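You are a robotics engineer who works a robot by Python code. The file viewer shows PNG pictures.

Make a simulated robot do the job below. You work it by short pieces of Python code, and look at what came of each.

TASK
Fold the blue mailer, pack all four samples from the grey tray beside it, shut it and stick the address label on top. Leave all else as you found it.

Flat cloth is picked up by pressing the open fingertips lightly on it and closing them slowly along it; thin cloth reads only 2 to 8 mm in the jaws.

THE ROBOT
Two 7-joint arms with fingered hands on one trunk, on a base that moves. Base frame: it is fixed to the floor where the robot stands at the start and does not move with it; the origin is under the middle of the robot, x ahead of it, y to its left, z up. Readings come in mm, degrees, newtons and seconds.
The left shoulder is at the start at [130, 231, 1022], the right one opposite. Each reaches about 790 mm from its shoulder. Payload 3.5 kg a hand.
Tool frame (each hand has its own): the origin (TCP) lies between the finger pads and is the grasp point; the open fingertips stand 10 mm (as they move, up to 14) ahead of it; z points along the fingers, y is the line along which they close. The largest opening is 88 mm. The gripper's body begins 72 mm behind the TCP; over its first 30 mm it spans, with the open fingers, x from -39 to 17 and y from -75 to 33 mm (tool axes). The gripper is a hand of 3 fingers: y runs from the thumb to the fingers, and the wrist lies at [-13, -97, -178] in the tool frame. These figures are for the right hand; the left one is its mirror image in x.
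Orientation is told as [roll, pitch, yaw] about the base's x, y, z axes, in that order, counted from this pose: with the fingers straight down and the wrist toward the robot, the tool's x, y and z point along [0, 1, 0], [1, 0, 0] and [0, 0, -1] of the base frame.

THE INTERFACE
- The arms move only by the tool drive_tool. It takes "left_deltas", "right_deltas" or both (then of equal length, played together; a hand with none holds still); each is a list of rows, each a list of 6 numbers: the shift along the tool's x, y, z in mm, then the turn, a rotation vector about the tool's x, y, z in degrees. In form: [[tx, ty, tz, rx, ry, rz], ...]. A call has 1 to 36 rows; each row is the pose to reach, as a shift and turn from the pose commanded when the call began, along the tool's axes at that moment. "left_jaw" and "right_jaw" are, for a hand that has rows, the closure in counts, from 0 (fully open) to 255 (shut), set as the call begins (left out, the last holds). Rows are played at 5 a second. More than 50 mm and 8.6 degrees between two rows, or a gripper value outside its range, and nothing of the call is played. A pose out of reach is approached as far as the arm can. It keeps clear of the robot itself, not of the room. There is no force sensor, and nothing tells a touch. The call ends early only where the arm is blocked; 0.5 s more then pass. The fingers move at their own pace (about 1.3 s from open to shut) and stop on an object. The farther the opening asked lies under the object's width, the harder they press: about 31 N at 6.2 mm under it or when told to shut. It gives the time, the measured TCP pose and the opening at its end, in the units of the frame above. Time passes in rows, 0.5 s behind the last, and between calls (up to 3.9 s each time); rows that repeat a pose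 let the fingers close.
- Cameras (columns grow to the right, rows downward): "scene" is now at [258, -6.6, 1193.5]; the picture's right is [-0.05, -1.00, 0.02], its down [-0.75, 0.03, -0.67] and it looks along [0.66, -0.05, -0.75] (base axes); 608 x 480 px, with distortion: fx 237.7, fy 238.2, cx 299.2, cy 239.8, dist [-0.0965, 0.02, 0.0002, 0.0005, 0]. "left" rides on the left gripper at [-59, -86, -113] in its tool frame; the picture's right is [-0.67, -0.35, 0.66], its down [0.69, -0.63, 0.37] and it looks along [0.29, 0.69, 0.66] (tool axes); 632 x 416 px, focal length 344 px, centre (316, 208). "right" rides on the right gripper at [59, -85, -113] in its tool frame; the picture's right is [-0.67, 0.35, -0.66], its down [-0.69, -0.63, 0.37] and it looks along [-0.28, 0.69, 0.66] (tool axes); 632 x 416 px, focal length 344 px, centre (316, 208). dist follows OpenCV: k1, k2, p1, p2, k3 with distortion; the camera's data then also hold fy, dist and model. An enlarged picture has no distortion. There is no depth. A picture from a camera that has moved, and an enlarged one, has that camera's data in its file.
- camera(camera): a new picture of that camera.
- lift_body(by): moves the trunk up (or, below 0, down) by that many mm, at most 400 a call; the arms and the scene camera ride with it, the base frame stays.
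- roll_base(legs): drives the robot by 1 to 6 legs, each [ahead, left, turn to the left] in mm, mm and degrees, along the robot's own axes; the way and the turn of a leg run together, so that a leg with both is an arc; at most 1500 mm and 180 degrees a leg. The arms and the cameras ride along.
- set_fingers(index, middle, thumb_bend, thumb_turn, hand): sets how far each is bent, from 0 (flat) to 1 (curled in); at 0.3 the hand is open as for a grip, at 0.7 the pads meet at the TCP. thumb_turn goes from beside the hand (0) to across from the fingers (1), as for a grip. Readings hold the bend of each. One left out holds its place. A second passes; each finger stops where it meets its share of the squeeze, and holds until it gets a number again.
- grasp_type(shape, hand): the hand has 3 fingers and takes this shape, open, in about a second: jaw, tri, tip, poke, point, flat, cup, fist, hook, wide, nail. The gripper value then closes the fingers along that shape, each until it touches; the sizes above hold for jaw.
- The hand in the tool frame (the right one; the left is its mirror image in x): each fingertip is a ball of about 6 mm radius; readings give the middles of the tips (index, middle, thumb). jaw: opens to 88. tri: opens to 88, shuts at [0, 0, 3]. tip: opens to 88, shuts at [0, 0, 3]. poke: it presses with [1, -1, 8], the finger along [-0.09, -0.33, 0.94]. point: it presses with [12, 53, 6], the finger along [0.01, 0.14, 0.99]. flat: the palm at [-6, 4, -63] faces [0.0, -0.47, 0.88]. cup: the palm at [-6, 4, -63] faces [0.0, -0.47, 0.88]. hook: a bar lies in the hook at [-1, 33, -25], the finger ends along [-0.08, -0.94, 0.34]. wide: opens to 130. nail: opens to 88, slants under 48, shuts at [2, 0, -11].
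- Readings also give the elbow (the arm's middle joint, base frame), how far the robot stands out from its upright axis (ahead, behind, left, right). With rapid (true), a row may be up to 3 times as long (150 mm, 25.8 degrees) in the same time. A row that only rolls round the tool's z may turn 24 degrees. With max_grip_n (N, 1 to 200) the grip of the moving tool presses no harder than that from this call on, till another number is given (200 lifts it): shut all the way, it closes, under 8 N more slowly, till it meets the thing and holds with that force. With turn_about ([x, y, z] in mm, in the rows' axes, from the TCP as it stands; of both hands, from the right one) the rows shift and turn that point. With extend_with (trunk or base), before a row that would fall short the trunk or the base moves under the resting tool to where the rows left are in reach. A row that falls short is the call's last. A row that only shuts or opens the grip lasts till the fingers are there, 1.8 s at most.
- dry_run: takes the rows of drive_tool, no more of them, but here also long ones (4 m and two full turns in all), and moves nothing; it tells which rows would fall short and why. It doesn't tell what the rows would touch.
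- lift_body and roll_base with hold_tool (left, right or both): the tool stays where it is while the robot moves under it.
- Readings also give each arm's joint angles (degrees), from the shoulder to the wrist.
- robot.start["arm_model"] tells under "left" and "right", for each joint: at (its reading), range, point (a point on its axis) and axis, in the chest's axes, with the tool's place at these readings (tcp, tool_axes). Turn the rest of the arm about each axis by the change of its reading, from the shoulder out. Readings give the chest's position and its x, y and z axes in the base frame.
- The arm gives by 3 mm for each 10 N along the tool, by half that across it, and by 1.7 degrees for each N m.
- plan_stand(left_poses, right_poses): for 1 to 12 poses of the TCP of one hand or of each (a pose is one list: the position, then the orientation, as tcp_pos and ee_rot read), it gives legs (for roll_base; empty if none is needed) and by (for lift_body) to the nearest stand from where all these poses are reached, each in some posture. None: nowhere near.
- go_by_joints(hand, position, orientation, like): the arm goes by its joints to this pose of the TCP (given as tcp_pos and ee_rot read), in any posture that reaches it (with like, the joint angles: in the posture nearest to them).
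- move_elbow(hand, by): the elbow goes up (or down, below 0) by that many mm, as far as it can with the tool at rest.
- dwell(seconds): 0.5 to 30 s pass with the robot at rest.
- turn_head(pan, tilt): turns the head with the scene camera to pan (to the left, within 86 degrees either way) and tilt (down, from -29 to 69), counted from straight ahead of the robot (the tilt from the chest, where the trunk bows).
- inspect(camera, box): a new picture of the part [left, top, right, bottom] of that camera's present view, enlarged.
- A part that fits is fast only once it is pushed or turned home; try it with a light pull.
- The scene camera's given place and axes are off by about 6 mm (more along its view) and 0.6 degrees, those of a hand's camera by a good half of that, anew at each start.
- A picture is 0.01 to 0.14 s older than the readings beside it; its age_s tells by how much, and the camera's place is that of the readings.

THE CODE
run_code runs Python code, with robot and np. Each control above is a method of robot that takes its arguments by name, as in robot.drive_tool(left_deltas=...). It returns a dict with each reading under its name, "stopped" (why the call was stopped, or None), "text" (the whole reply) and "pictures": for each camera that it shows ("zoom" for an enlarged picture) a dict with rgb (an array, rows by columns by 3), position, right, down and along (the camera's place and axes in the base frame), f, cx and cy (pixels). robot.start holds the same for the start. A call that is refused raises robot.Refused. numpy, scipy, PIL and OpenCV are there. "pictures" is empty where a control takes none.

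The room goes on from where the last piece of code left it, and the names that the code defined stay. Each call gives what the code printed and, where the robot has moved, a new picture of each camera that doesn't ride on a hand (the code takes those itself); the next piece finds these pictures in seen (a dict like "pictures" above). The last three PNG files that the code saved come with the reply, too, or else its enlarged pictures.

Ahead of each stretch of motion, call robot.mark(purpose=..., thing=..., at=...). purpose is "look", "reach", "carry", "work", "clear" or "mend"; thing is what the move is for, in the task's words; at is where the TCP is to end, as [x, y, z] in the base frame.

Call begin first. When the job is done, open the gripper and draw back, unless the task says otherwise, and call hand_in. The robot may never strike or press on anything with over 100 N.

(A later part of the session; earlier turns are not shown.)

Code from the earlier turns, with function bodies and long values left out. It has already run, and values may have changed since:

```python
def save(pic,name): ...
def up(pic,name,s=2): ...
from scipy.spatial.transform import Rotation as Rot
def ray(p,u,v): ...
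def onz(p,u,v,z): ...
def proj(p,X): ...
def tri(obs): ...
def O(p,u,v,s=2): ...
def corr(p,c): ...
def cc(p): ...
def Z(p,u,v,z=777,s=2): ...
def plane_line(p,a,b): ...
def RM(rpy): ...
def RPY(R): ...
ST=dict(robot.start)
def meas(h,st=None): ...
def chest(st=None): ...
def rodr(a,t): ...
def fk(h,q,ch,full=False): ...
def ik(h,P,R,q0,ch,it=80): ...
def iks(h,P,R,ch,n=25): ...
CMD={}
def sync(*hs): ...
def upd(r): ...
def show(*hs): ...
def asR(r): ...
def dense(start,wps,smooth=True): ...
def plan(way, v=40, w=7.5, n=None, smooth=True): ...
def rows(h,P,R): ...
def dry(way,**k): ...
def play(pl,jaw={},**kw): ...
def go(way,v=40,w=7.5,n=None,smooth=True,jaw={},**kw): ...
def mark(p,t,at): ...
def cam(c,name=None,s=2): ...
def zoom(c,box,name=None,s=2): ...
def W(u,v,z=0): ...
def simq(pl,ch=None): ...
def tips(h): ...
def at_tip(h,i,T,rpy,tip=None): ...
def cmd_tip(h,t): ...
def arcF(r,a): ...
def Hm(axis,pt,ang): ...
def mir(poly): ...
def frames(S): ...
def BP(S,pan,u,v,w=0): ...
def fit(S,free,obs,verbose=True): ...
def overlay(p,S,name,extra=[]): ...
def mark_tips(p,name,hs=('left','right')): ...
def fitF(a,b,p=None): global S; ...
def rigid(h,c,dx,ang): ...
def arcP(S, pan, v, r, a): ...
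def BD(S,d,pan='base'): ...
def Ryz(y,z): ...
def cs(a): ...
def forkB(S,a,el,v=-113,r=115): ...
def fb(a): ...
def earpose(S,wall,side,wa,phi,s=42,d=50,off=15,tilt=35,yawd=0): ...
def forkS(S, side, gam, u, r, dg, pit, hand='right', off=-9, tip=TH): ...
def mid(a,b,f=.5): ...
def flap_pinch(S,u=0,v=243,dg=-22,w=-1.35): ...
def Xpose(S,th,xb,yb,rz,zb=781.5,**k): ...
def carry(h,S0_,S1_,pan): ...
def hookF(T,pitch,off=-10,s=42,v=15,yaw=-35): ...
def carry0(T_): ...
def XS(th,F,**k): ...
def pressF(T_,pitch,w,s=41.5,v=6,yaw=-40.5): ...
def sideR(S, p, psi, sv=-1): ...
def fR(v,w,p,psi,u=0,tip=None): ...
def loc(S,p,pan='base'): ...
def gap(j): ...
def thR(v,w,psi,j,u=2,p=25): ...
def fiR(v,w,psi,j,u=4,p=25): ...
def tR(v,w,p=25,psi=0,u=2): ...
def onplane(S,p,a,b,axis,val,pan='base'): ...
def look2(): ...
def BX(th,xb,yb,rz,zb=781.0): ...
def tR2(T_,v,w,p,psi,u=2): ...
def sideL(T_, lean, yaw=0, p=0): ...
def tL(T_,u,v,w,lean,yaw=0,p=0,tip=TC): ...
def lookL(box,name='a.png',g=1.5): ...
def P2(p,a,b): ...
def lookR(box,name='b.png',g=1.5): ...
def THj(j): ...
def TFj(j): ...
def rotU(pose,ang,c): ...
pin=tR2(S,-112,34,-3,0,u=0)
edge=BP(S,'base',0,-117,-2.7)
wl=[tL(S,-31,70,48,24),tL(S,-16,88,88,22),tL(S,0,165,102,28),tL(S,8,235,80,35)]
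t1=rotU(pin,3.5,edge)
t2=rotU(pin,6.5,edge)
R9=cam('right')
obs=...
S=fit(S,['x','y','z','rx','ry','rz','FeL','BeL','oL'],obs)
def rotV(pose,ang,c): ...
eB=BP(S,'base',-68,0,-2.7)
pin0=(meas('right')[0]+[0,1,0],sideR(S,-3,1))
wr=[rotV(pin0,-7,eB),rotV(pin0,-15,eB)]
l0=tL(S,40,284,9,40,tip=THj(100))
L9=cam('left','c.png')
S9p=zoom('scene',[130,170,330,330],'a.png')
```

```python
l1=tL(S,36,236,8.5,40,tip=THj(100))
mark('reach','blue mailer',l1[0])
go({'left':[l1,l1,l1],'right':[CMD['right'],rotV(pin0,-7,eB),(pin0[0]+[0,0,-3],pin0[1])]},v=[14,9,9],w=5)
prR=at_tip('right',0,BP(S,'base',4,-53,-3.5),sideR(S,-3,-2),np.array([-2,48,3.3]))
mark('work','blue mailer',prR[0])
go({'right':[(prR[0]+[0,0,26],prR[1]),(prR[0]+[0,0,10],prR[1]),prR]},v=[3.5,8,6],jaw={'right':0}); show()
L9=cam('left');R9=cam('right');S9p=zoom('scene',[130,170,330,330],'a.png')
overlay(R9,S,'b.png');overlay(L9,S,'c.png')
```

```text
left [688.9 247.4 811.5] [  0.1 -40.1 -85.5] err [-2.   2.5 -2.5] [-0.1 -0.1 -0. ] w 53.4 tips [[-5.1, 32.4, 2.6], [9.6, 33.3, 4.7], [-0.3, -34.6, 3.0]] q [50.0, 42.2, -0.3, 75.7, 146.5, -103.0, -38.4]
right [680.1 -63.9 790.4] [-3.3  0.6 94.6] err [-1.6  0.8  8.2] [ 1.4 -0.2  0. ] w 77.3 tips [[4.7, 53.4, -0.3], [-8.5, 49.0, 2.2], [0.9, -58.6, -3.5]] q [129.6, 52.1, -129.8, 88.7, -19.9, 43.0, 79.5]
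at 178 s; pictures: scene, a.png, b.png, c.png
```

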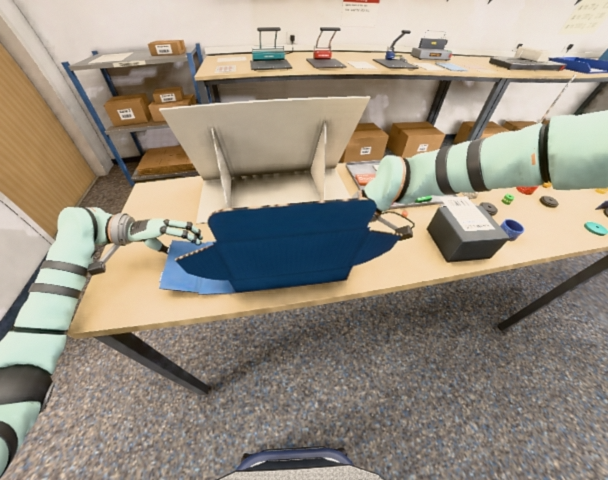

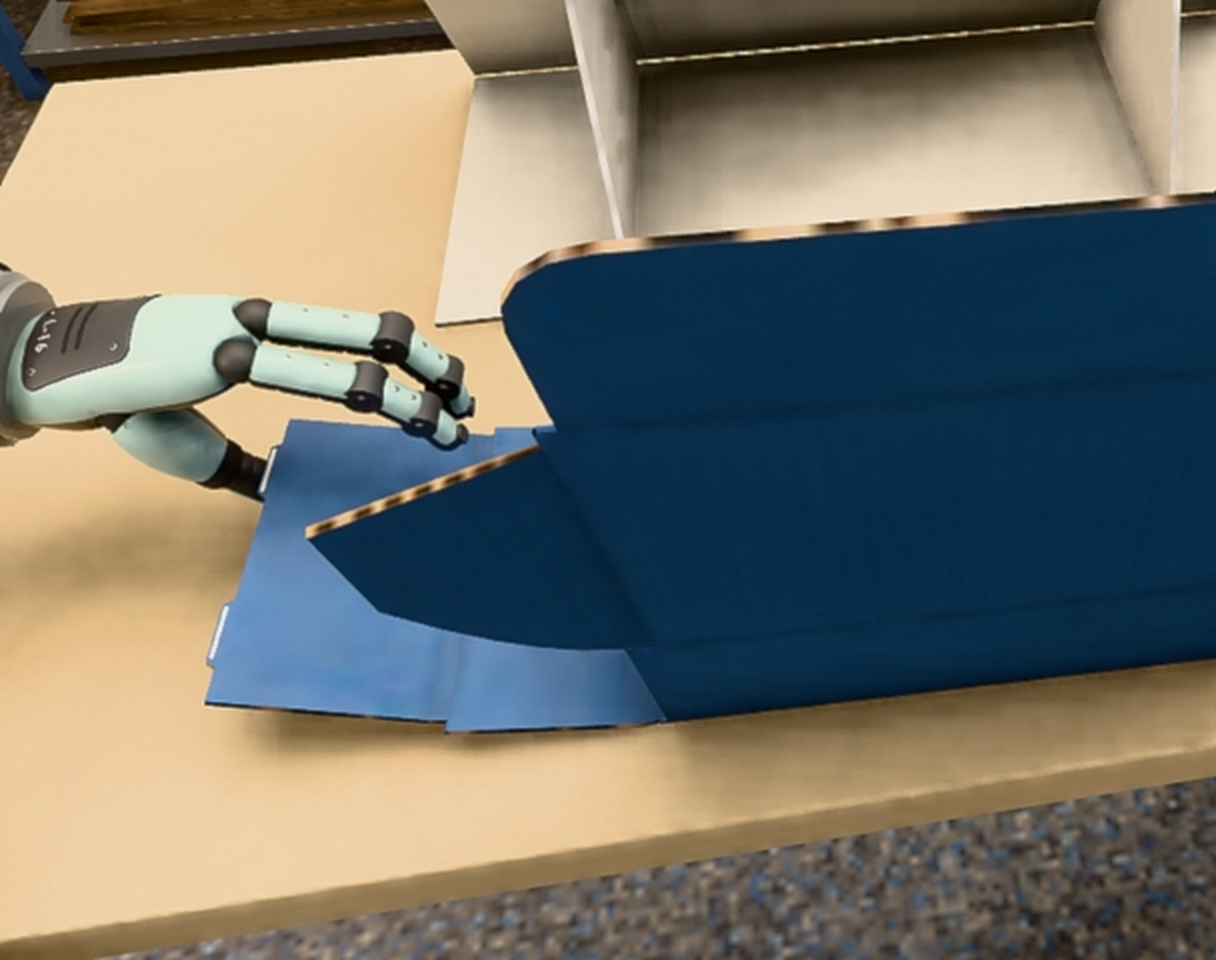

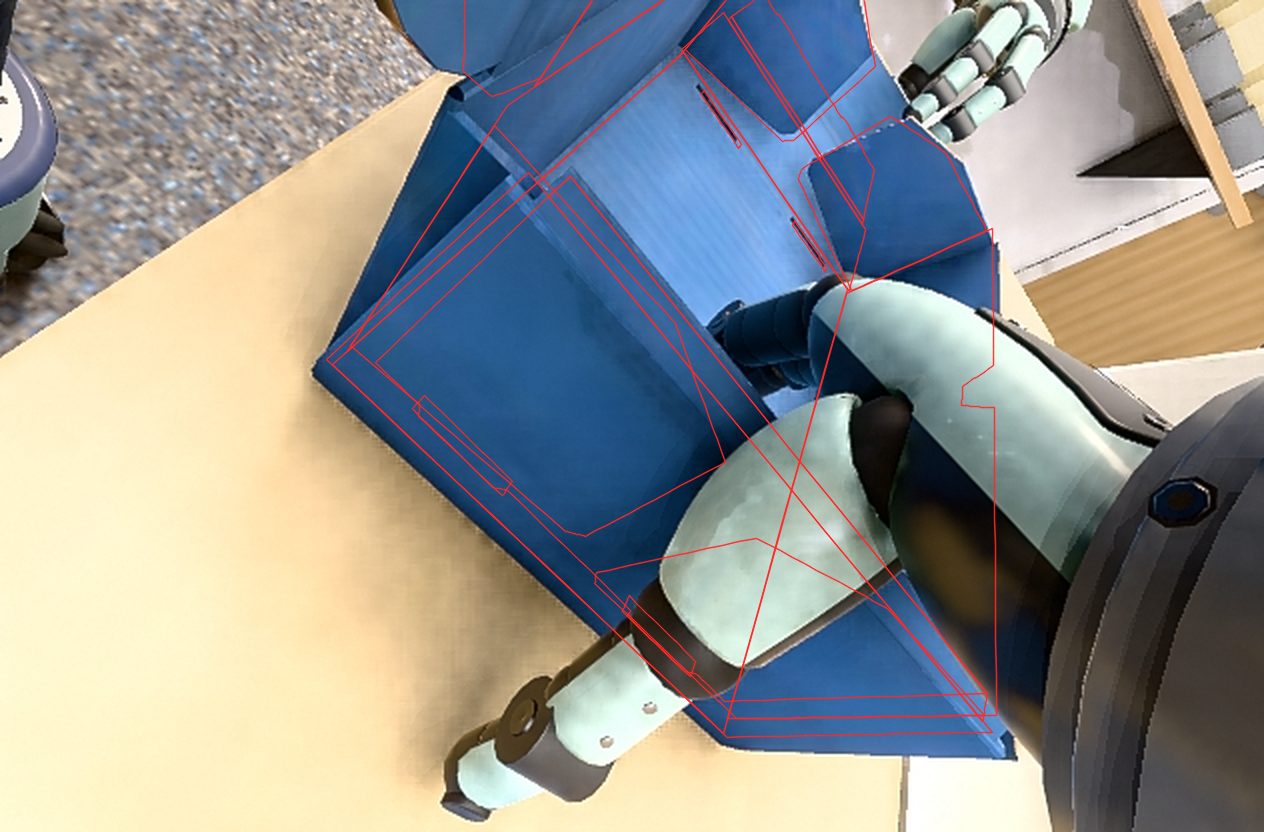

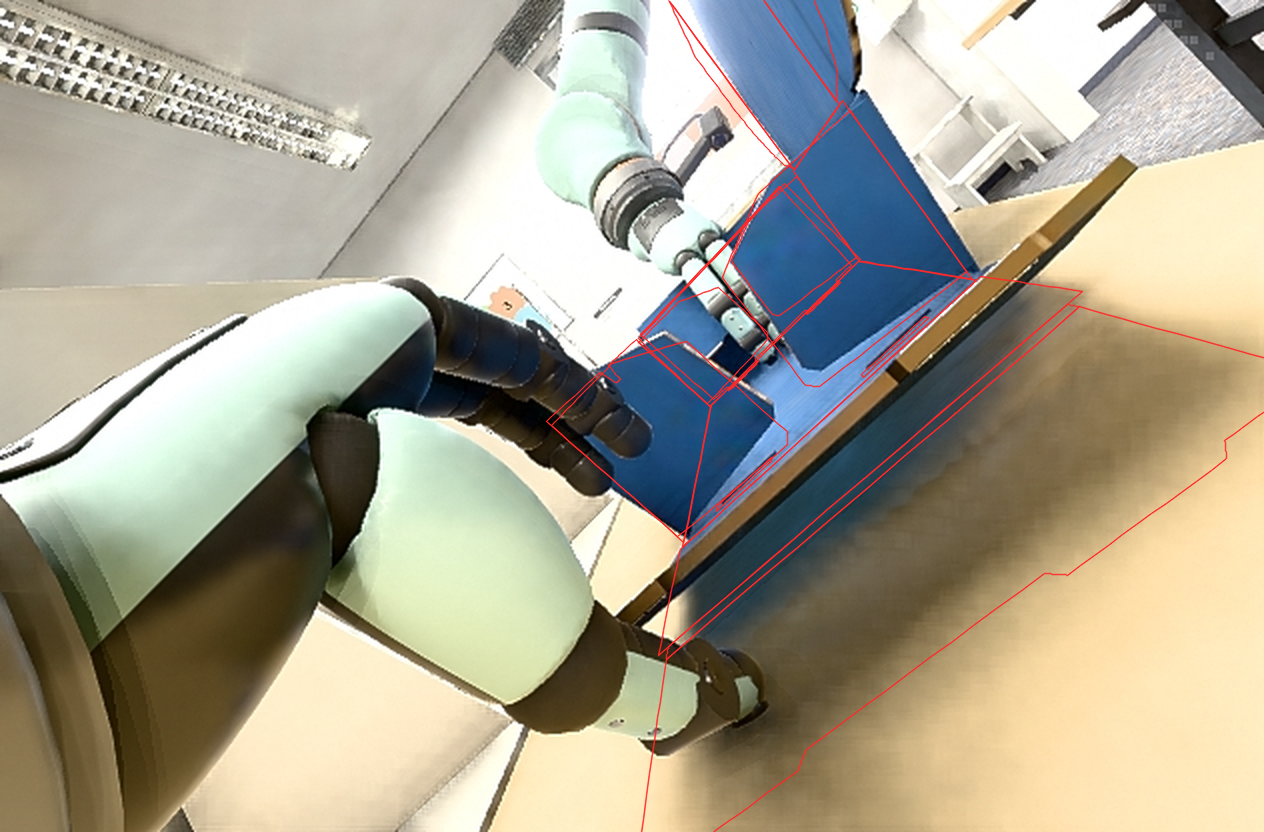

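```python
zr=lookR([190,20,330,130],'b.png'); z=lookL([310,100,430,215],'a.png')
obs=[(('dL',-238.3,161.6),S9p,306,533),(('oL',-68,183),S9p,446,731),(('oR',-68,-115.2,-2.7),R9,311,373),(('oR',68,-115.2,-2.7),R9,722,747),(('oR',68,-183,-2.7),R9,1016,759),(('FeL',117,173.3),L9,665,333),(('BeL',-117,173.3),L9,733,245),(('FeL',117,173.3),R9,893,118),(('B',-136.3,111),L9,863,92),(('B',-136.3,-111),R9,457,92),(('base',-49.2,105),R9,697,86),(('base',21.4,105),R9,792,219),(('F',134.8,111),R9,994,240),(('iL',-61.3,255.4),S9p,206,703),(('iL',61.3,255.4),S9p,290,420),(('iL',-61.3,255.4),L9,1121,156)]
S=fit(dict(S,oL=5,iL=10),['x','y','z','rx','ry','rz','FeL','BeL','oL','iL','B','F','lid'],obs)
overlay(R9,S,'c.png')
```

```text
{'x': 671.5, 'y': 34.0, 'z': 780.2, 'rz': 5.3, 'ry': -0.0, 'rx': 0.3, 'F': 81.9, 'B': 77.1, 'FeL': 75.5, 'FeR': 88.2, 'lid': 0.1, 'dR': 1.3, 'BeR': 88.7, 'BeL': 71.0, 'dL': -3.0, 'oR': 90.0, 'bR': 82.0, 'iR': 98.0, 'oL': 7.2, 'iL': 13.7} res [ 5.  1.  6.  3. 30.  2.  1. 13.  9.  5.  5.  4.  3.  4.  4.  1.]
at 180 s; pictures: b.png, a.png, c.png
```

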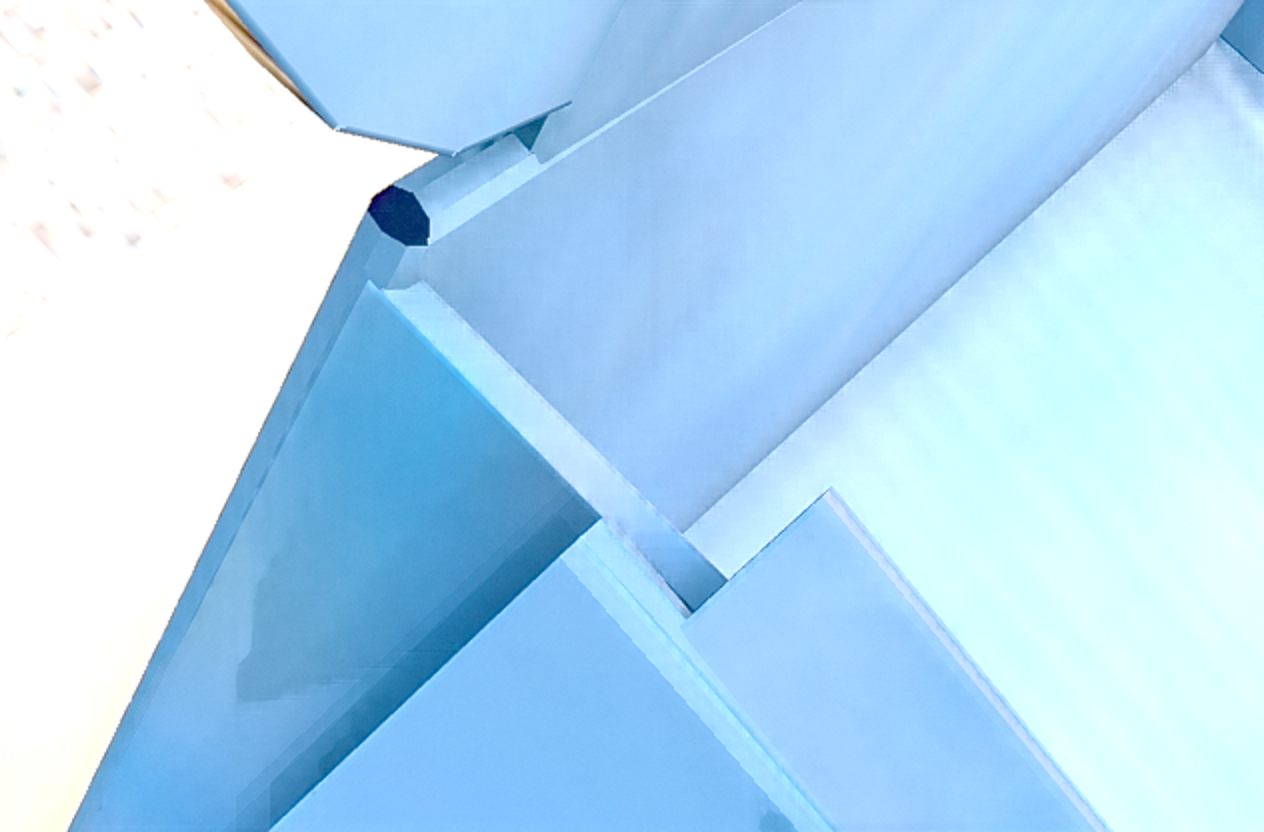

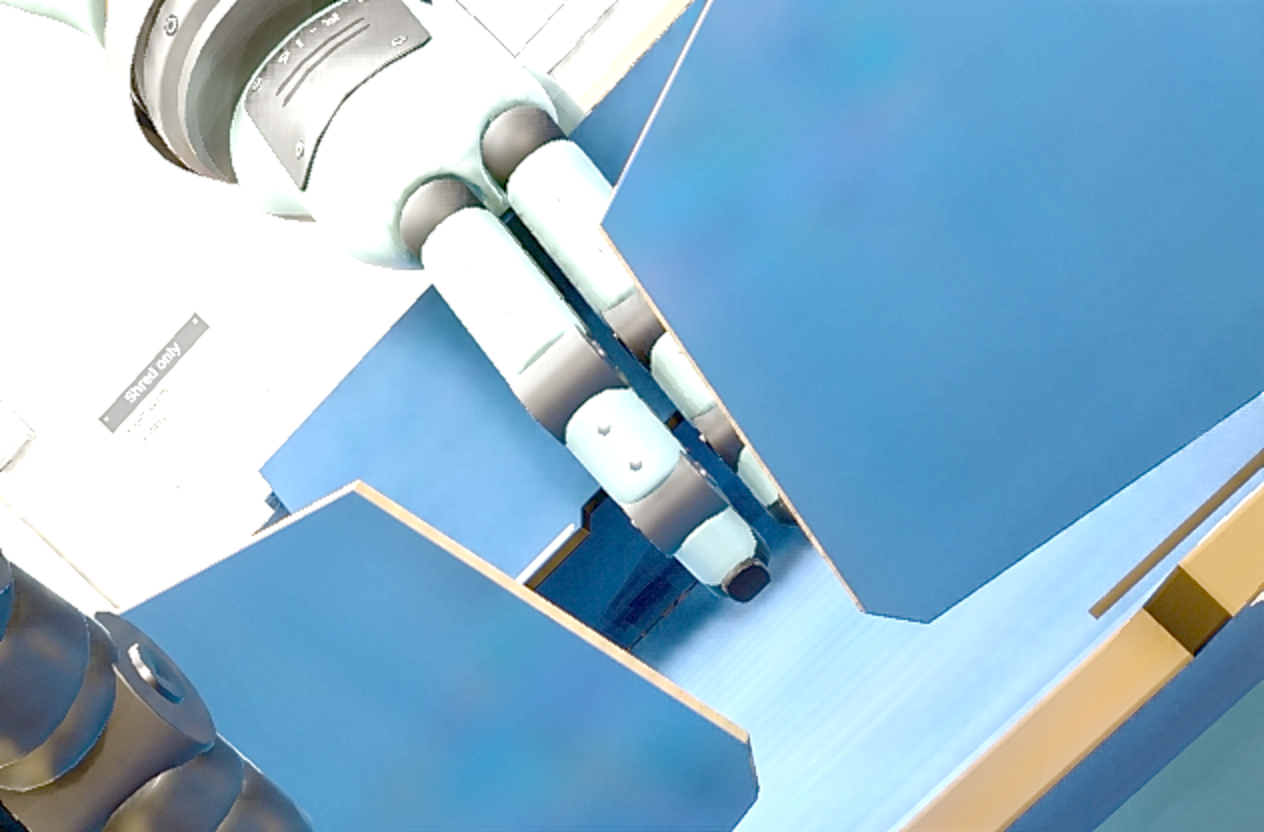

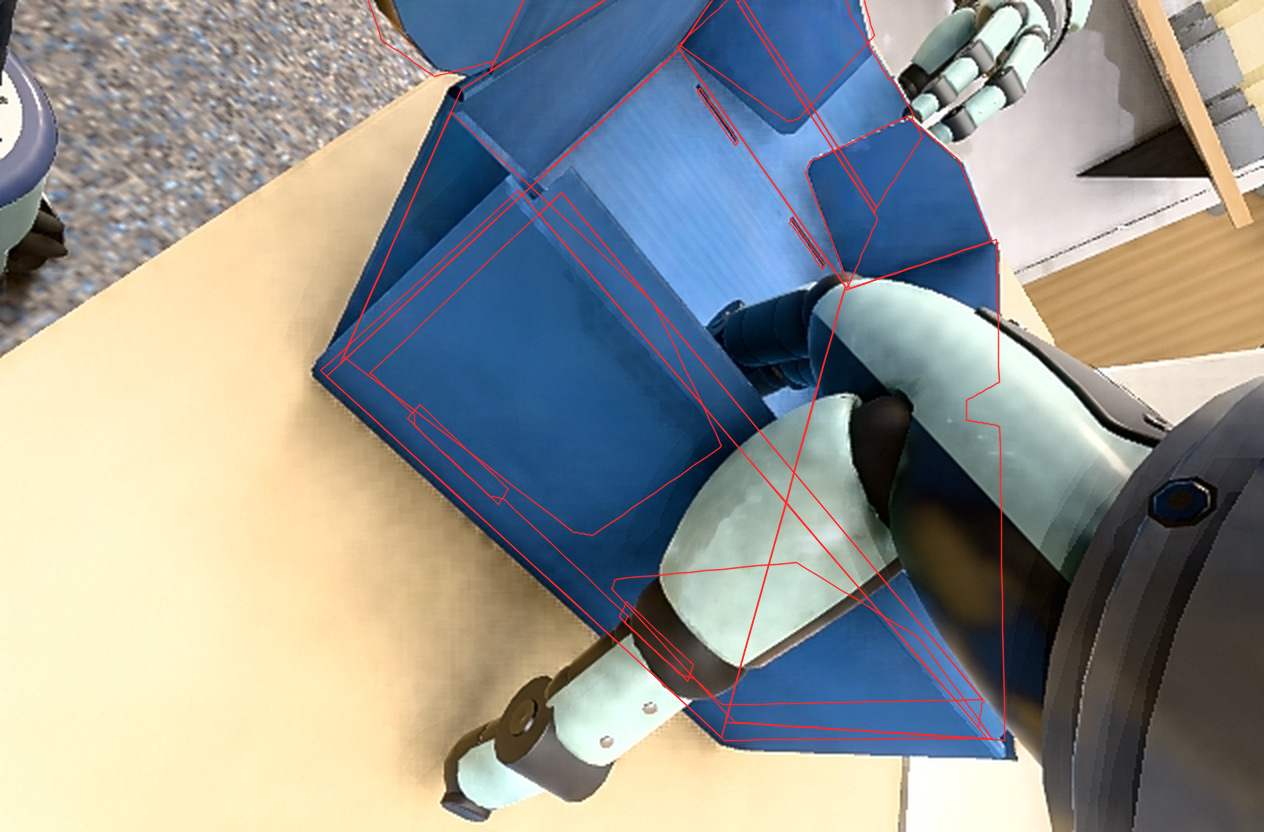

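```python
obs=[(('oR',-68,-183,-2.7),zr,565,553),(('bR',-64,-183,-2.7),zr,686,625),(('bR',-64,-189,-2.7),zr,828,492),(('oR',68,-183,-2.7),R9,1016,759),(('bR',64,-189,-2.7),z,260,470),(('iR',22,-255.4,-2.7),z,581,505),(('oR',-68,-115.2,-2.7),R9,311,373),(('oR',68,-115.2,-2.7),R9,722,747)]
S2=fit(dict(S,oR=85,bR=55,iR=85),['oR','bR','iR','x','y'],obs)
overlay(z,S2,'a.png');overlay(R9,S2,'b.png')
print([loc(S2,BP(S2,*a)) for a in [('oR',0,-183),('bR',0,-189),('iR',0,-255.4),('iR',0,-255.4,-2.7)]])
for t in tips('right'): print(loc(S2,t))
print(loc(S2,meas('right')[0]),ST['right_bend'])
```

```text
{'x': 669.4, 'y': 33.9, 'z': 780.2, 'rz': 5.3, 'ry': -0.0, 'rx': 0.3, 'F': 81.9, 'B': 77.1, 'FeL': 75.5, 'FeR': 88.2, 'lid': 0.1, 'dR': 1.3, 'BeR': 88.7, 'BeL': 71.0, 'dL': -3.0, 'oR': 90.9, 'bR': 42.5, 'iR': 86.6, 'oL': 7.2, 'iL': 13.7} res [ 7. 11. 16. 39. 10.  7.  8.  5.]
[array([   0. , -114.2,   67.8]), array([   0. , -110.1,   72.2]), array([  0. , -59.1,  29.5]), array([  0. , -57.4,  31.6])]
[ -2.5 -45.3  10. ]
[ 10.9 -49.9   8.3]
[  -0.2 -158.4   15.3]
[  1.6 -99.3  10.9] [0.29, 0.31, 0.07, 1.0]
at 180 s; pictures: a.png, b.png
```

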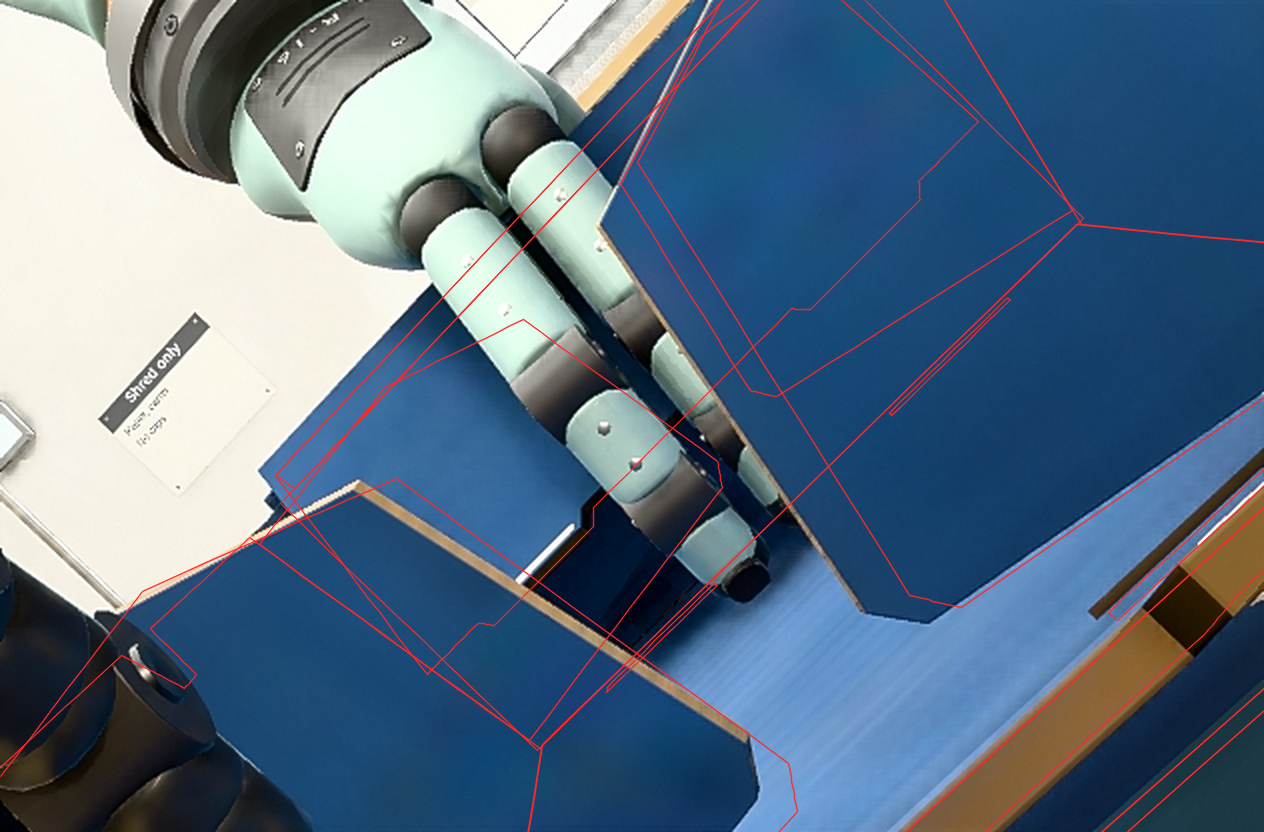

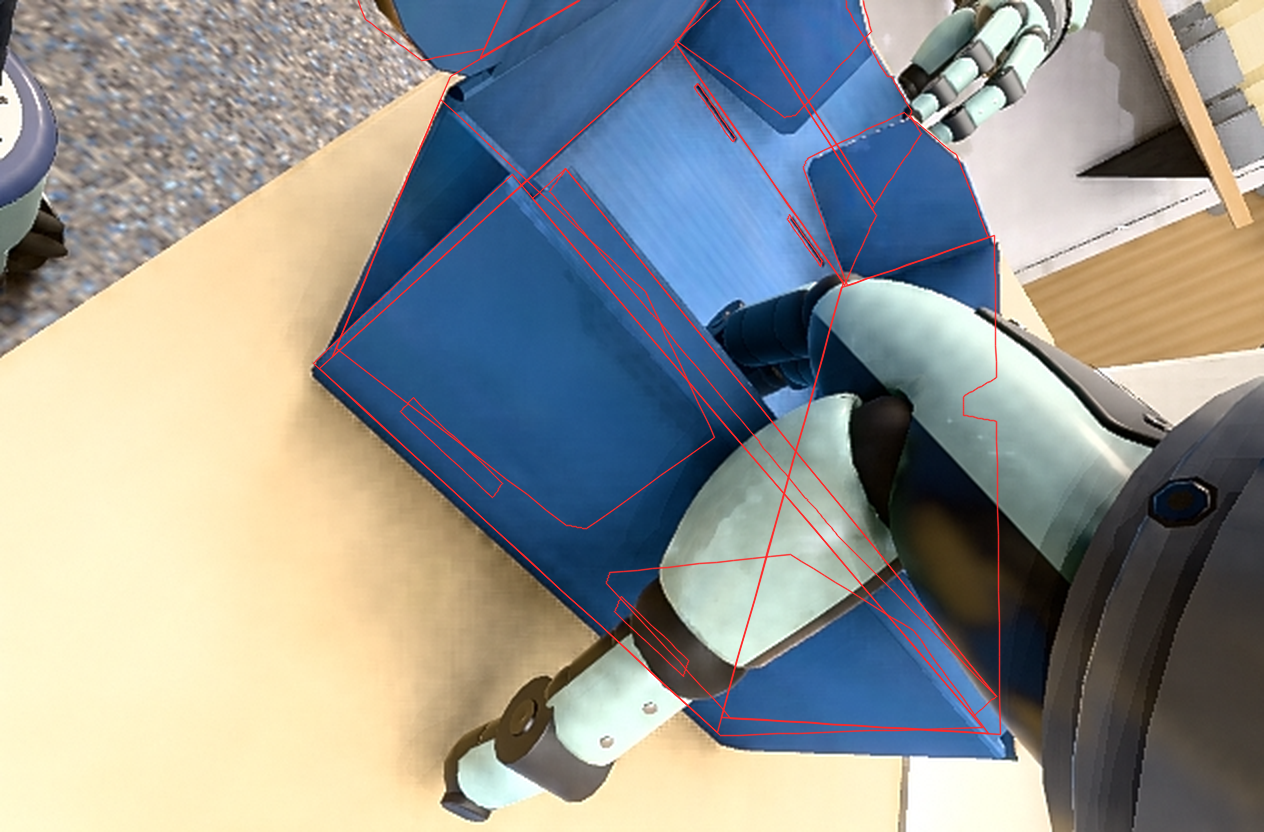

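```python
S.update(x=671,oR=90,bR=43,iR=87,rx=0,ry=0,z=780.6)
def thL(g,b,lean,u=32,r=43):
    T_=dict(S,oL=g,bL=b/2,iL=b/2);return at_tip('left',2,BP(T_,'iL',u,189+r,-9.5),sideL(S,lean),THj(100))
w1=[thL(14,18,40,35),thL(35,29,36),thL(58,37,26,30),thL(80,40,14,28),thL(90,47,6,26),thL(91,64,0,25)]
for P,R in w1: print(loc(S,P+R@THj(100)),loc(S,P+R@TFj(100)),loc(S,P+R@[-59,-86,-113]),(P+R@[13,-97,-178]).round(0))
mark('work','blue mailer',w1[-1][0])
dry({'left':w1},v=20,w=6)
go({'left':w1},v=[16,22,22,20,16,12],w=6); show()
L9=cam('left');R9=cam('right');S9p=zoom('scene',[130,130,330,330],'a.png')
T_=dict(S,oL=91,bL=32,iL=32,FeL=88,BeL=88)
overlay(R9,T_,'b.png');overlay(L9,T_,'c.png')
```

```text
[ 35.  228.   33.5] [ 37.  174.1  77.7] [-24.6 341.6  90.1] [683. 425. 913.]
[ 32.  202.   77.9] [ 34.  145.2 118.2] [-27.6 311.4 142.3] [683. 392. 968.]
[ 30.  158.2 107. ] [ 32.   95.2 136.8] [-29.6 254.7 189.4] [ 687.  327. 1022.]
[ 28.  112.7 114.7] [ 30.   44.8 130.7] [-31.6 189.9 215.3] [ 692.  251. 1054.]
[ 26.   87.8 109.6] [ 28.   18.4 116.1] [-33.6 150.3 220. ] [ 694.  203. 1062.]
[25.  75.8 99.6] [27.   6.1 98.8] [-34.6 126.4 216. ] [ 696.  173. 1059.]
12 rows: every row is in reach
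left fingertips at the last pose, as now bent (base frame): [[688.0, 43.0, 877.0], [703.0, 44.0, 876.0], [688.0, 110.0, 877.0]]
left [689.   73.7 881.9] [  0.2   0.3 -84.6] err [-3.  -1.5  0.5] [ 0.3 -0.2  0.1] w 52.5 tips [[-5.1, 32.4, 2.6], [9.6, 33.3, 4.7], [0.0, -33.2, 2.2]] q [85.4, 39.1, -35.2, 85.4, 120.1, -102.4, 4.2]
right [681.9 -63.8 792.7] [-3.   0.1 94.6] err [ 0.2  0.9 10.5] [1.9 0.2 0. ] w 78.1 tips [[4.2, 41.8, 4.5], [-8.6, 51.5, 2.5], [0.7, -49.8, 0.8]] q [129.5, 52.3, -129.5, 88.6, -19.8, 43.5, 79.3]
at 183 s; pictures: scene, a.png, b.png, c.png
```

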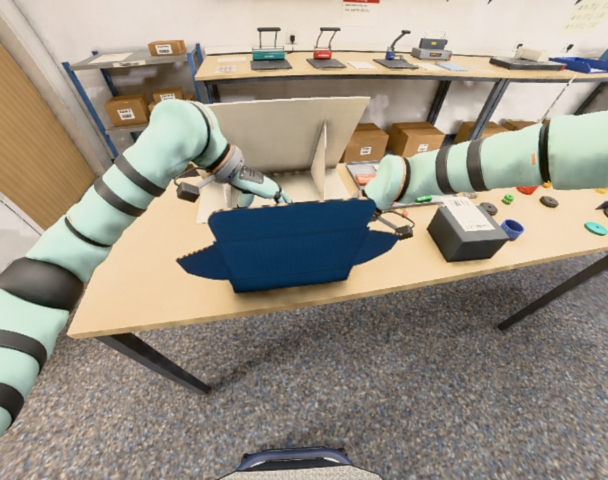

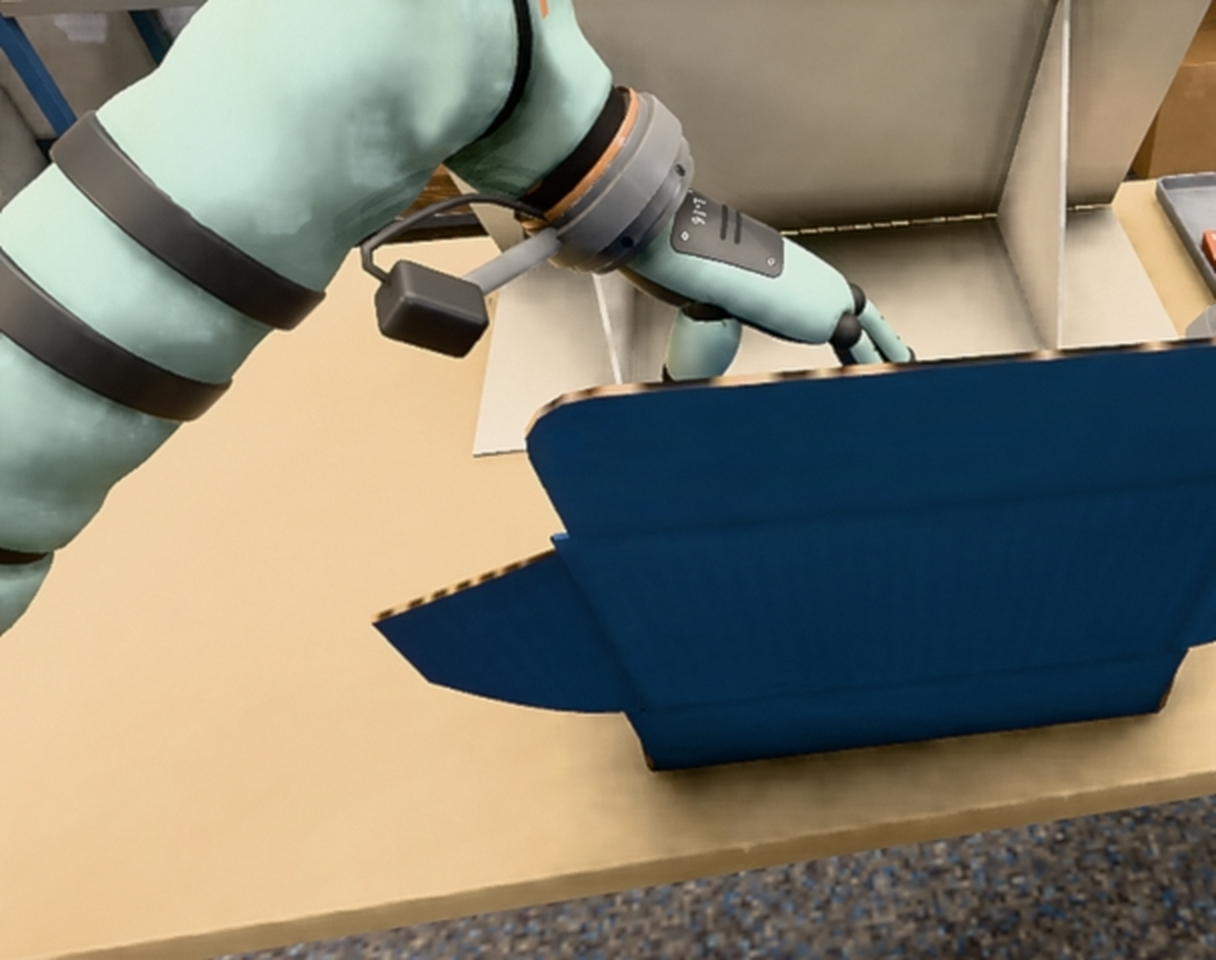

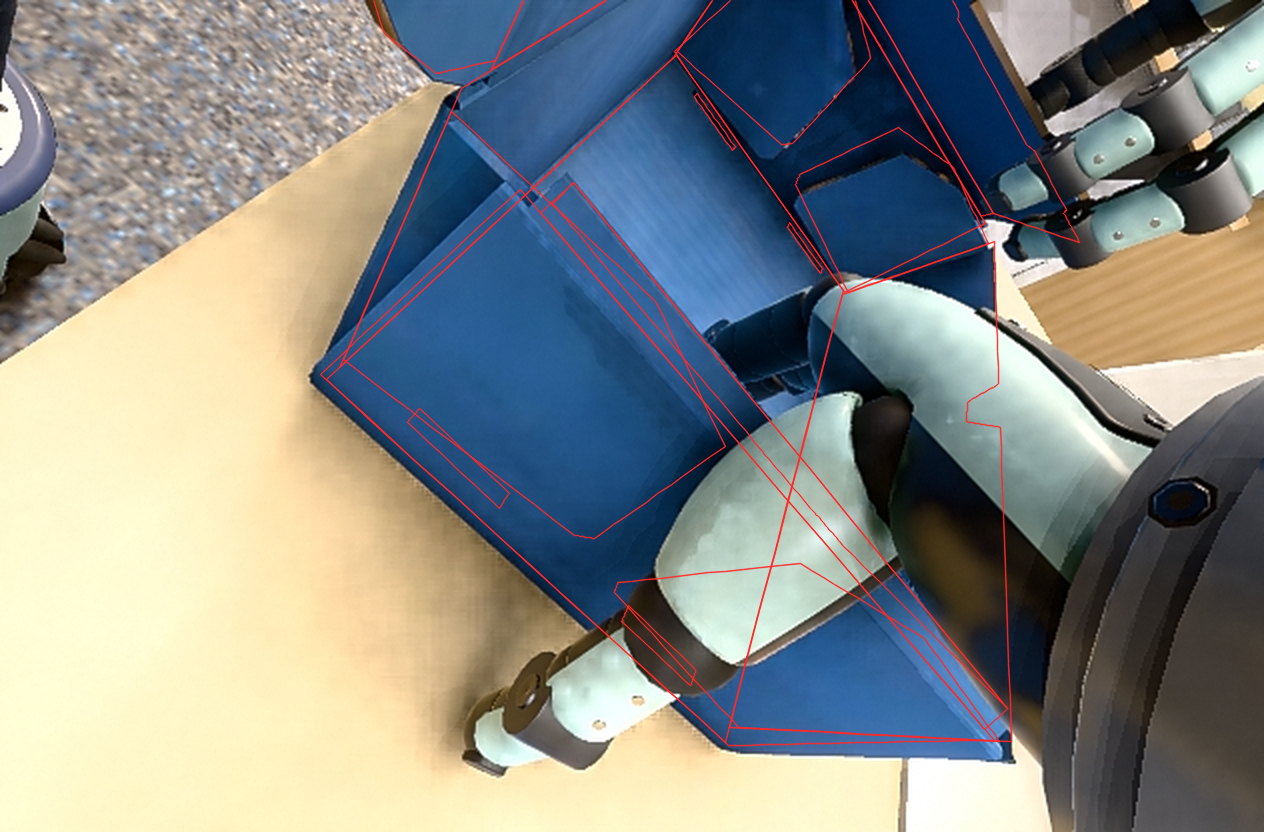

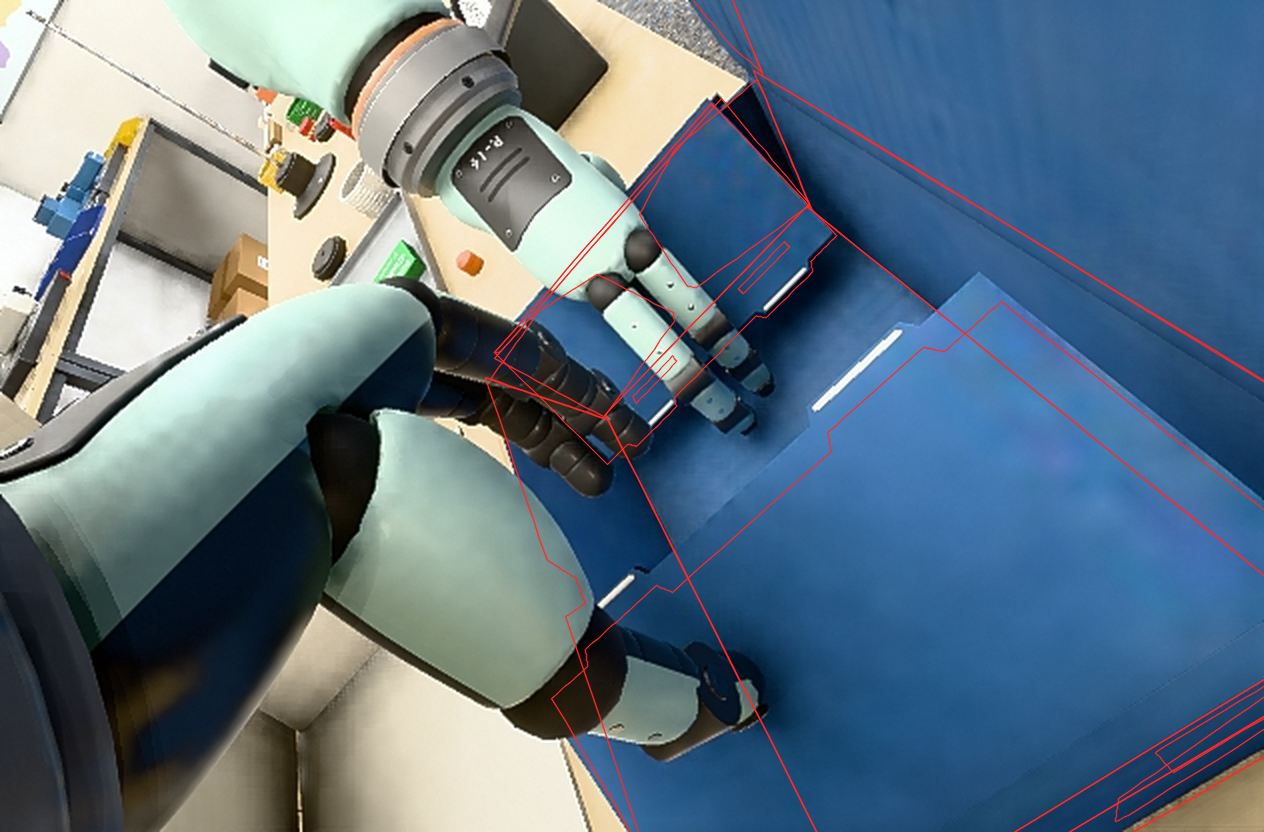

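```python
zr=lookR([330,0,530,150],'b.png')
obs=[(('FeL',117,173.3),R9,903,155),(('FeL',130.4,148.6),R9,952,178),(('BeL',-69.5,170),R9,760,155),(('BeL',-117,173.3),R9,845,80),(('iL',-61.3,255.4,-2.7),L9,978,273),(('iL',22,255.4,-2.7),L9,650,566),(('base',-49.2,105),R9,696,92),(('base',21.4,105),R9,790,224),(('F',134.8,111),R9,994,245),(('B',-136.3,-111),R9,454,101),(('oR',-68,-115.2,-2.7),R9,308,377),(('oR',68,-115.2,-2.7),R9,723,752),(('B',-136.3,-111),L9,753,83),(('iR',-61.3,-255.4,-2.7),L9,835,231)]
S3=fit(dict(T_,FeL=100,BeL=100),['x','y','rz','FeL','BeL','iL','B','F','iR'],obs)
overlay(R9,S3,'c.png')
```

```text
{'x': 670.1, 'y': 31.4, 'z': 780.6, 'rz': 5.6, 'ry': 0.0, 'rx': 0.0, 'F': 80.3, 'B': 78.4, 'FeL': 107.4, 'FeR': 88.2, 'lid': 0.1, 'dR': 1.3, 'BeR': 88.7, 'BeL': 111.7, 'dL': -3.0, 'oR': 90.0, 'bR': 43.0, 'iR': 91.0, 'oL': 91.0, 'iL': 26.5, 'bL': 32.0} res [ 4.  8.  6.  9. 22. 22.  7.  6.  1.  2. 15. 10. 15.  1.]
at 185 s; pictures: b.png, c.png
```

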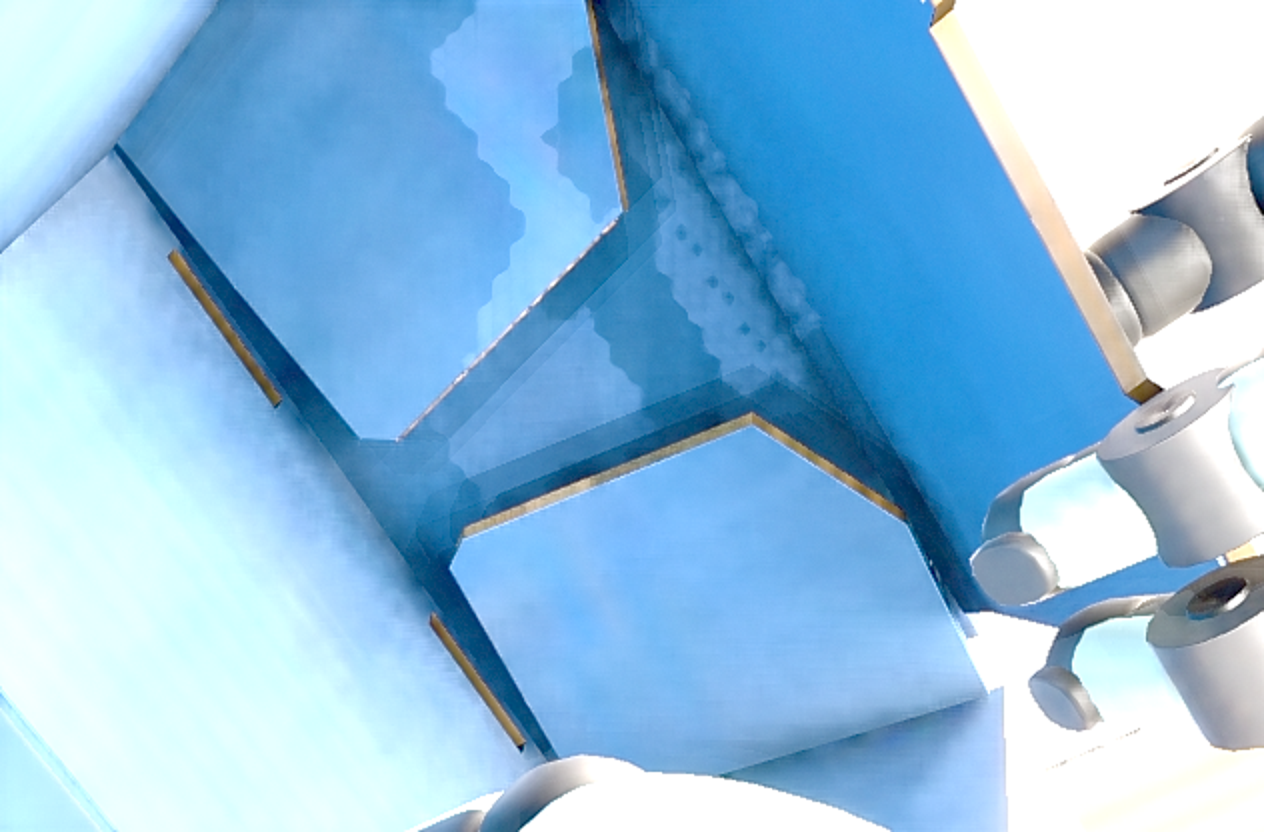

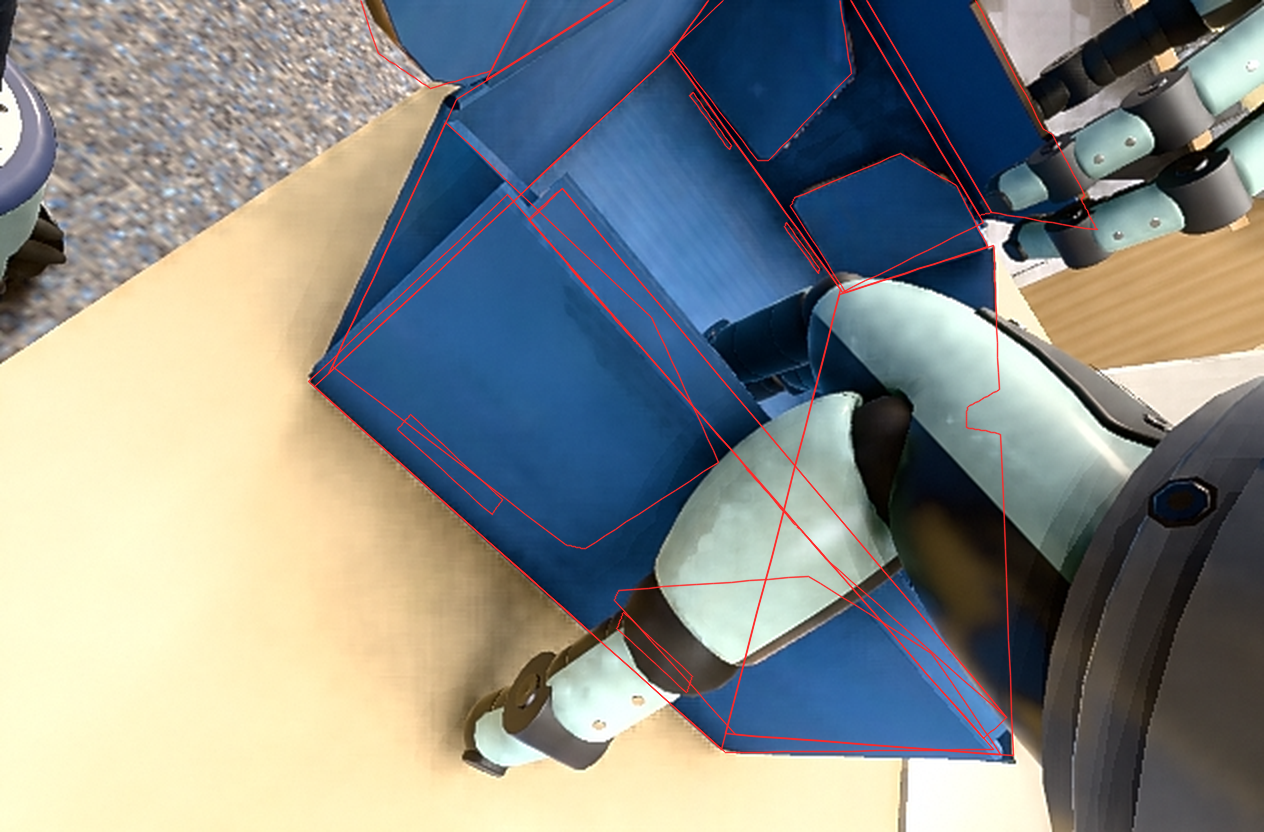

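```python
S3=fit(dict(S3,oL=97),['x','y','rz','FeL','BeL','iL','oL','B','F','iR'],obs)
S.update({k:S3[k] for k in ('x','y','rz','B','F')})
def fL(v,w,lean,u=20,p=-8,j=100): return tL(S,u,v,w,lean,p=p,tip=TFj(j))
w2=[tL(S,25,100,124,2,tip=THj(100)),tL(S,24,150,142,8,tip=THj(100)),fL(150,160,18),fL(215,148,27)]
for P,R in w2: print(loc(S,P+R@THj(100)),loc(S,P+R@TFj(100)),loc(S,P+R@[-59,-86,-113]),(P+R@[13,-97,-178]).round(0))
mark('reach','blue mailer',w2[-1][0])
go({'left':w2},v=[16,28,32,30],w=6); show()
L9=cam('left');R9=cam('right');S9p=zoom('scene',[130,130,330,330],'a.png')
T_=dict(S,oL=45,bL=15,iL=15,FeL=78,BeL=78)
overlay(R9,T_,'b.png');overlay(L9,T_,'c.png')
```

```text
{'x': 670.3, 'y': 34.0, 'z': 780.6, 'rz': 5.3, 'ry': 0.0, 'rx': 0.0, 'F': 80.5, 'B': 79.0, 'FeL': 107.8, 'FeR': 88.2, 'lid': 0.1, 'dR': 1.3, 'BeR': 88.7, 'BeL': 113.2, 'dL': -3.0, 'oR': 90.0, 'bR': 43.0, 'iR': 82.9, 'oL': 97.0, 'iL': 22.9, 'bL': 32.0} res [ 3.  8.  7.  8.  2.  2.  4.  4.  1. 19.  2.  1. 11.  3.]
[ 25. 100. 124.] [ 27.   30.3 125.6] [-34.6 154.6 238.5] [ 693.  203. 1081.]
[ 24. 150. 142.] [ 26.   80.9 150.9] [-35.6 216.3 250.2] [ 685.  270. 1091.]
[ 17.9 216.4 139. ] [ 20. 150. 160.] [-57.3 297.6 225. ] [ 646.  361. 1071.]
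[ 17.9 277.3 116.8] [ 20. 215. 148.] [-57.3 371.  189.1] [ 638.  444. 1029.]
left [663.  278.4 914. ] [  8.1 -26.8 -84.5] err [-2.3  0.3 -0.5] [ 0.2 -0.1  0.3] w 52.4 tips [[-5.1, 32.4, 2.6], [9.6, 33.3, 4.7], [-0.8, -32.7, 1.8]] q [51.7, 57.6, 2.5, 94.3, 142.2, -98.8, -23.0]
right [682.  -63.6 792.7] [-3.   0.1 94.6] err [ 0.3  1.1 10.5] [1.9 0.2 0. ] w 74.6 tips [[4.2, 41.8, 4.5], [-9.9, 49.6, 2.8], [-0.3, -45.3, 0.4]] q [129.6, 52.3, -129.6, 88.6, -19.8, 43.7, 79.3]
at 189 s; pictures: scene, a.png, b.png, c.png
```

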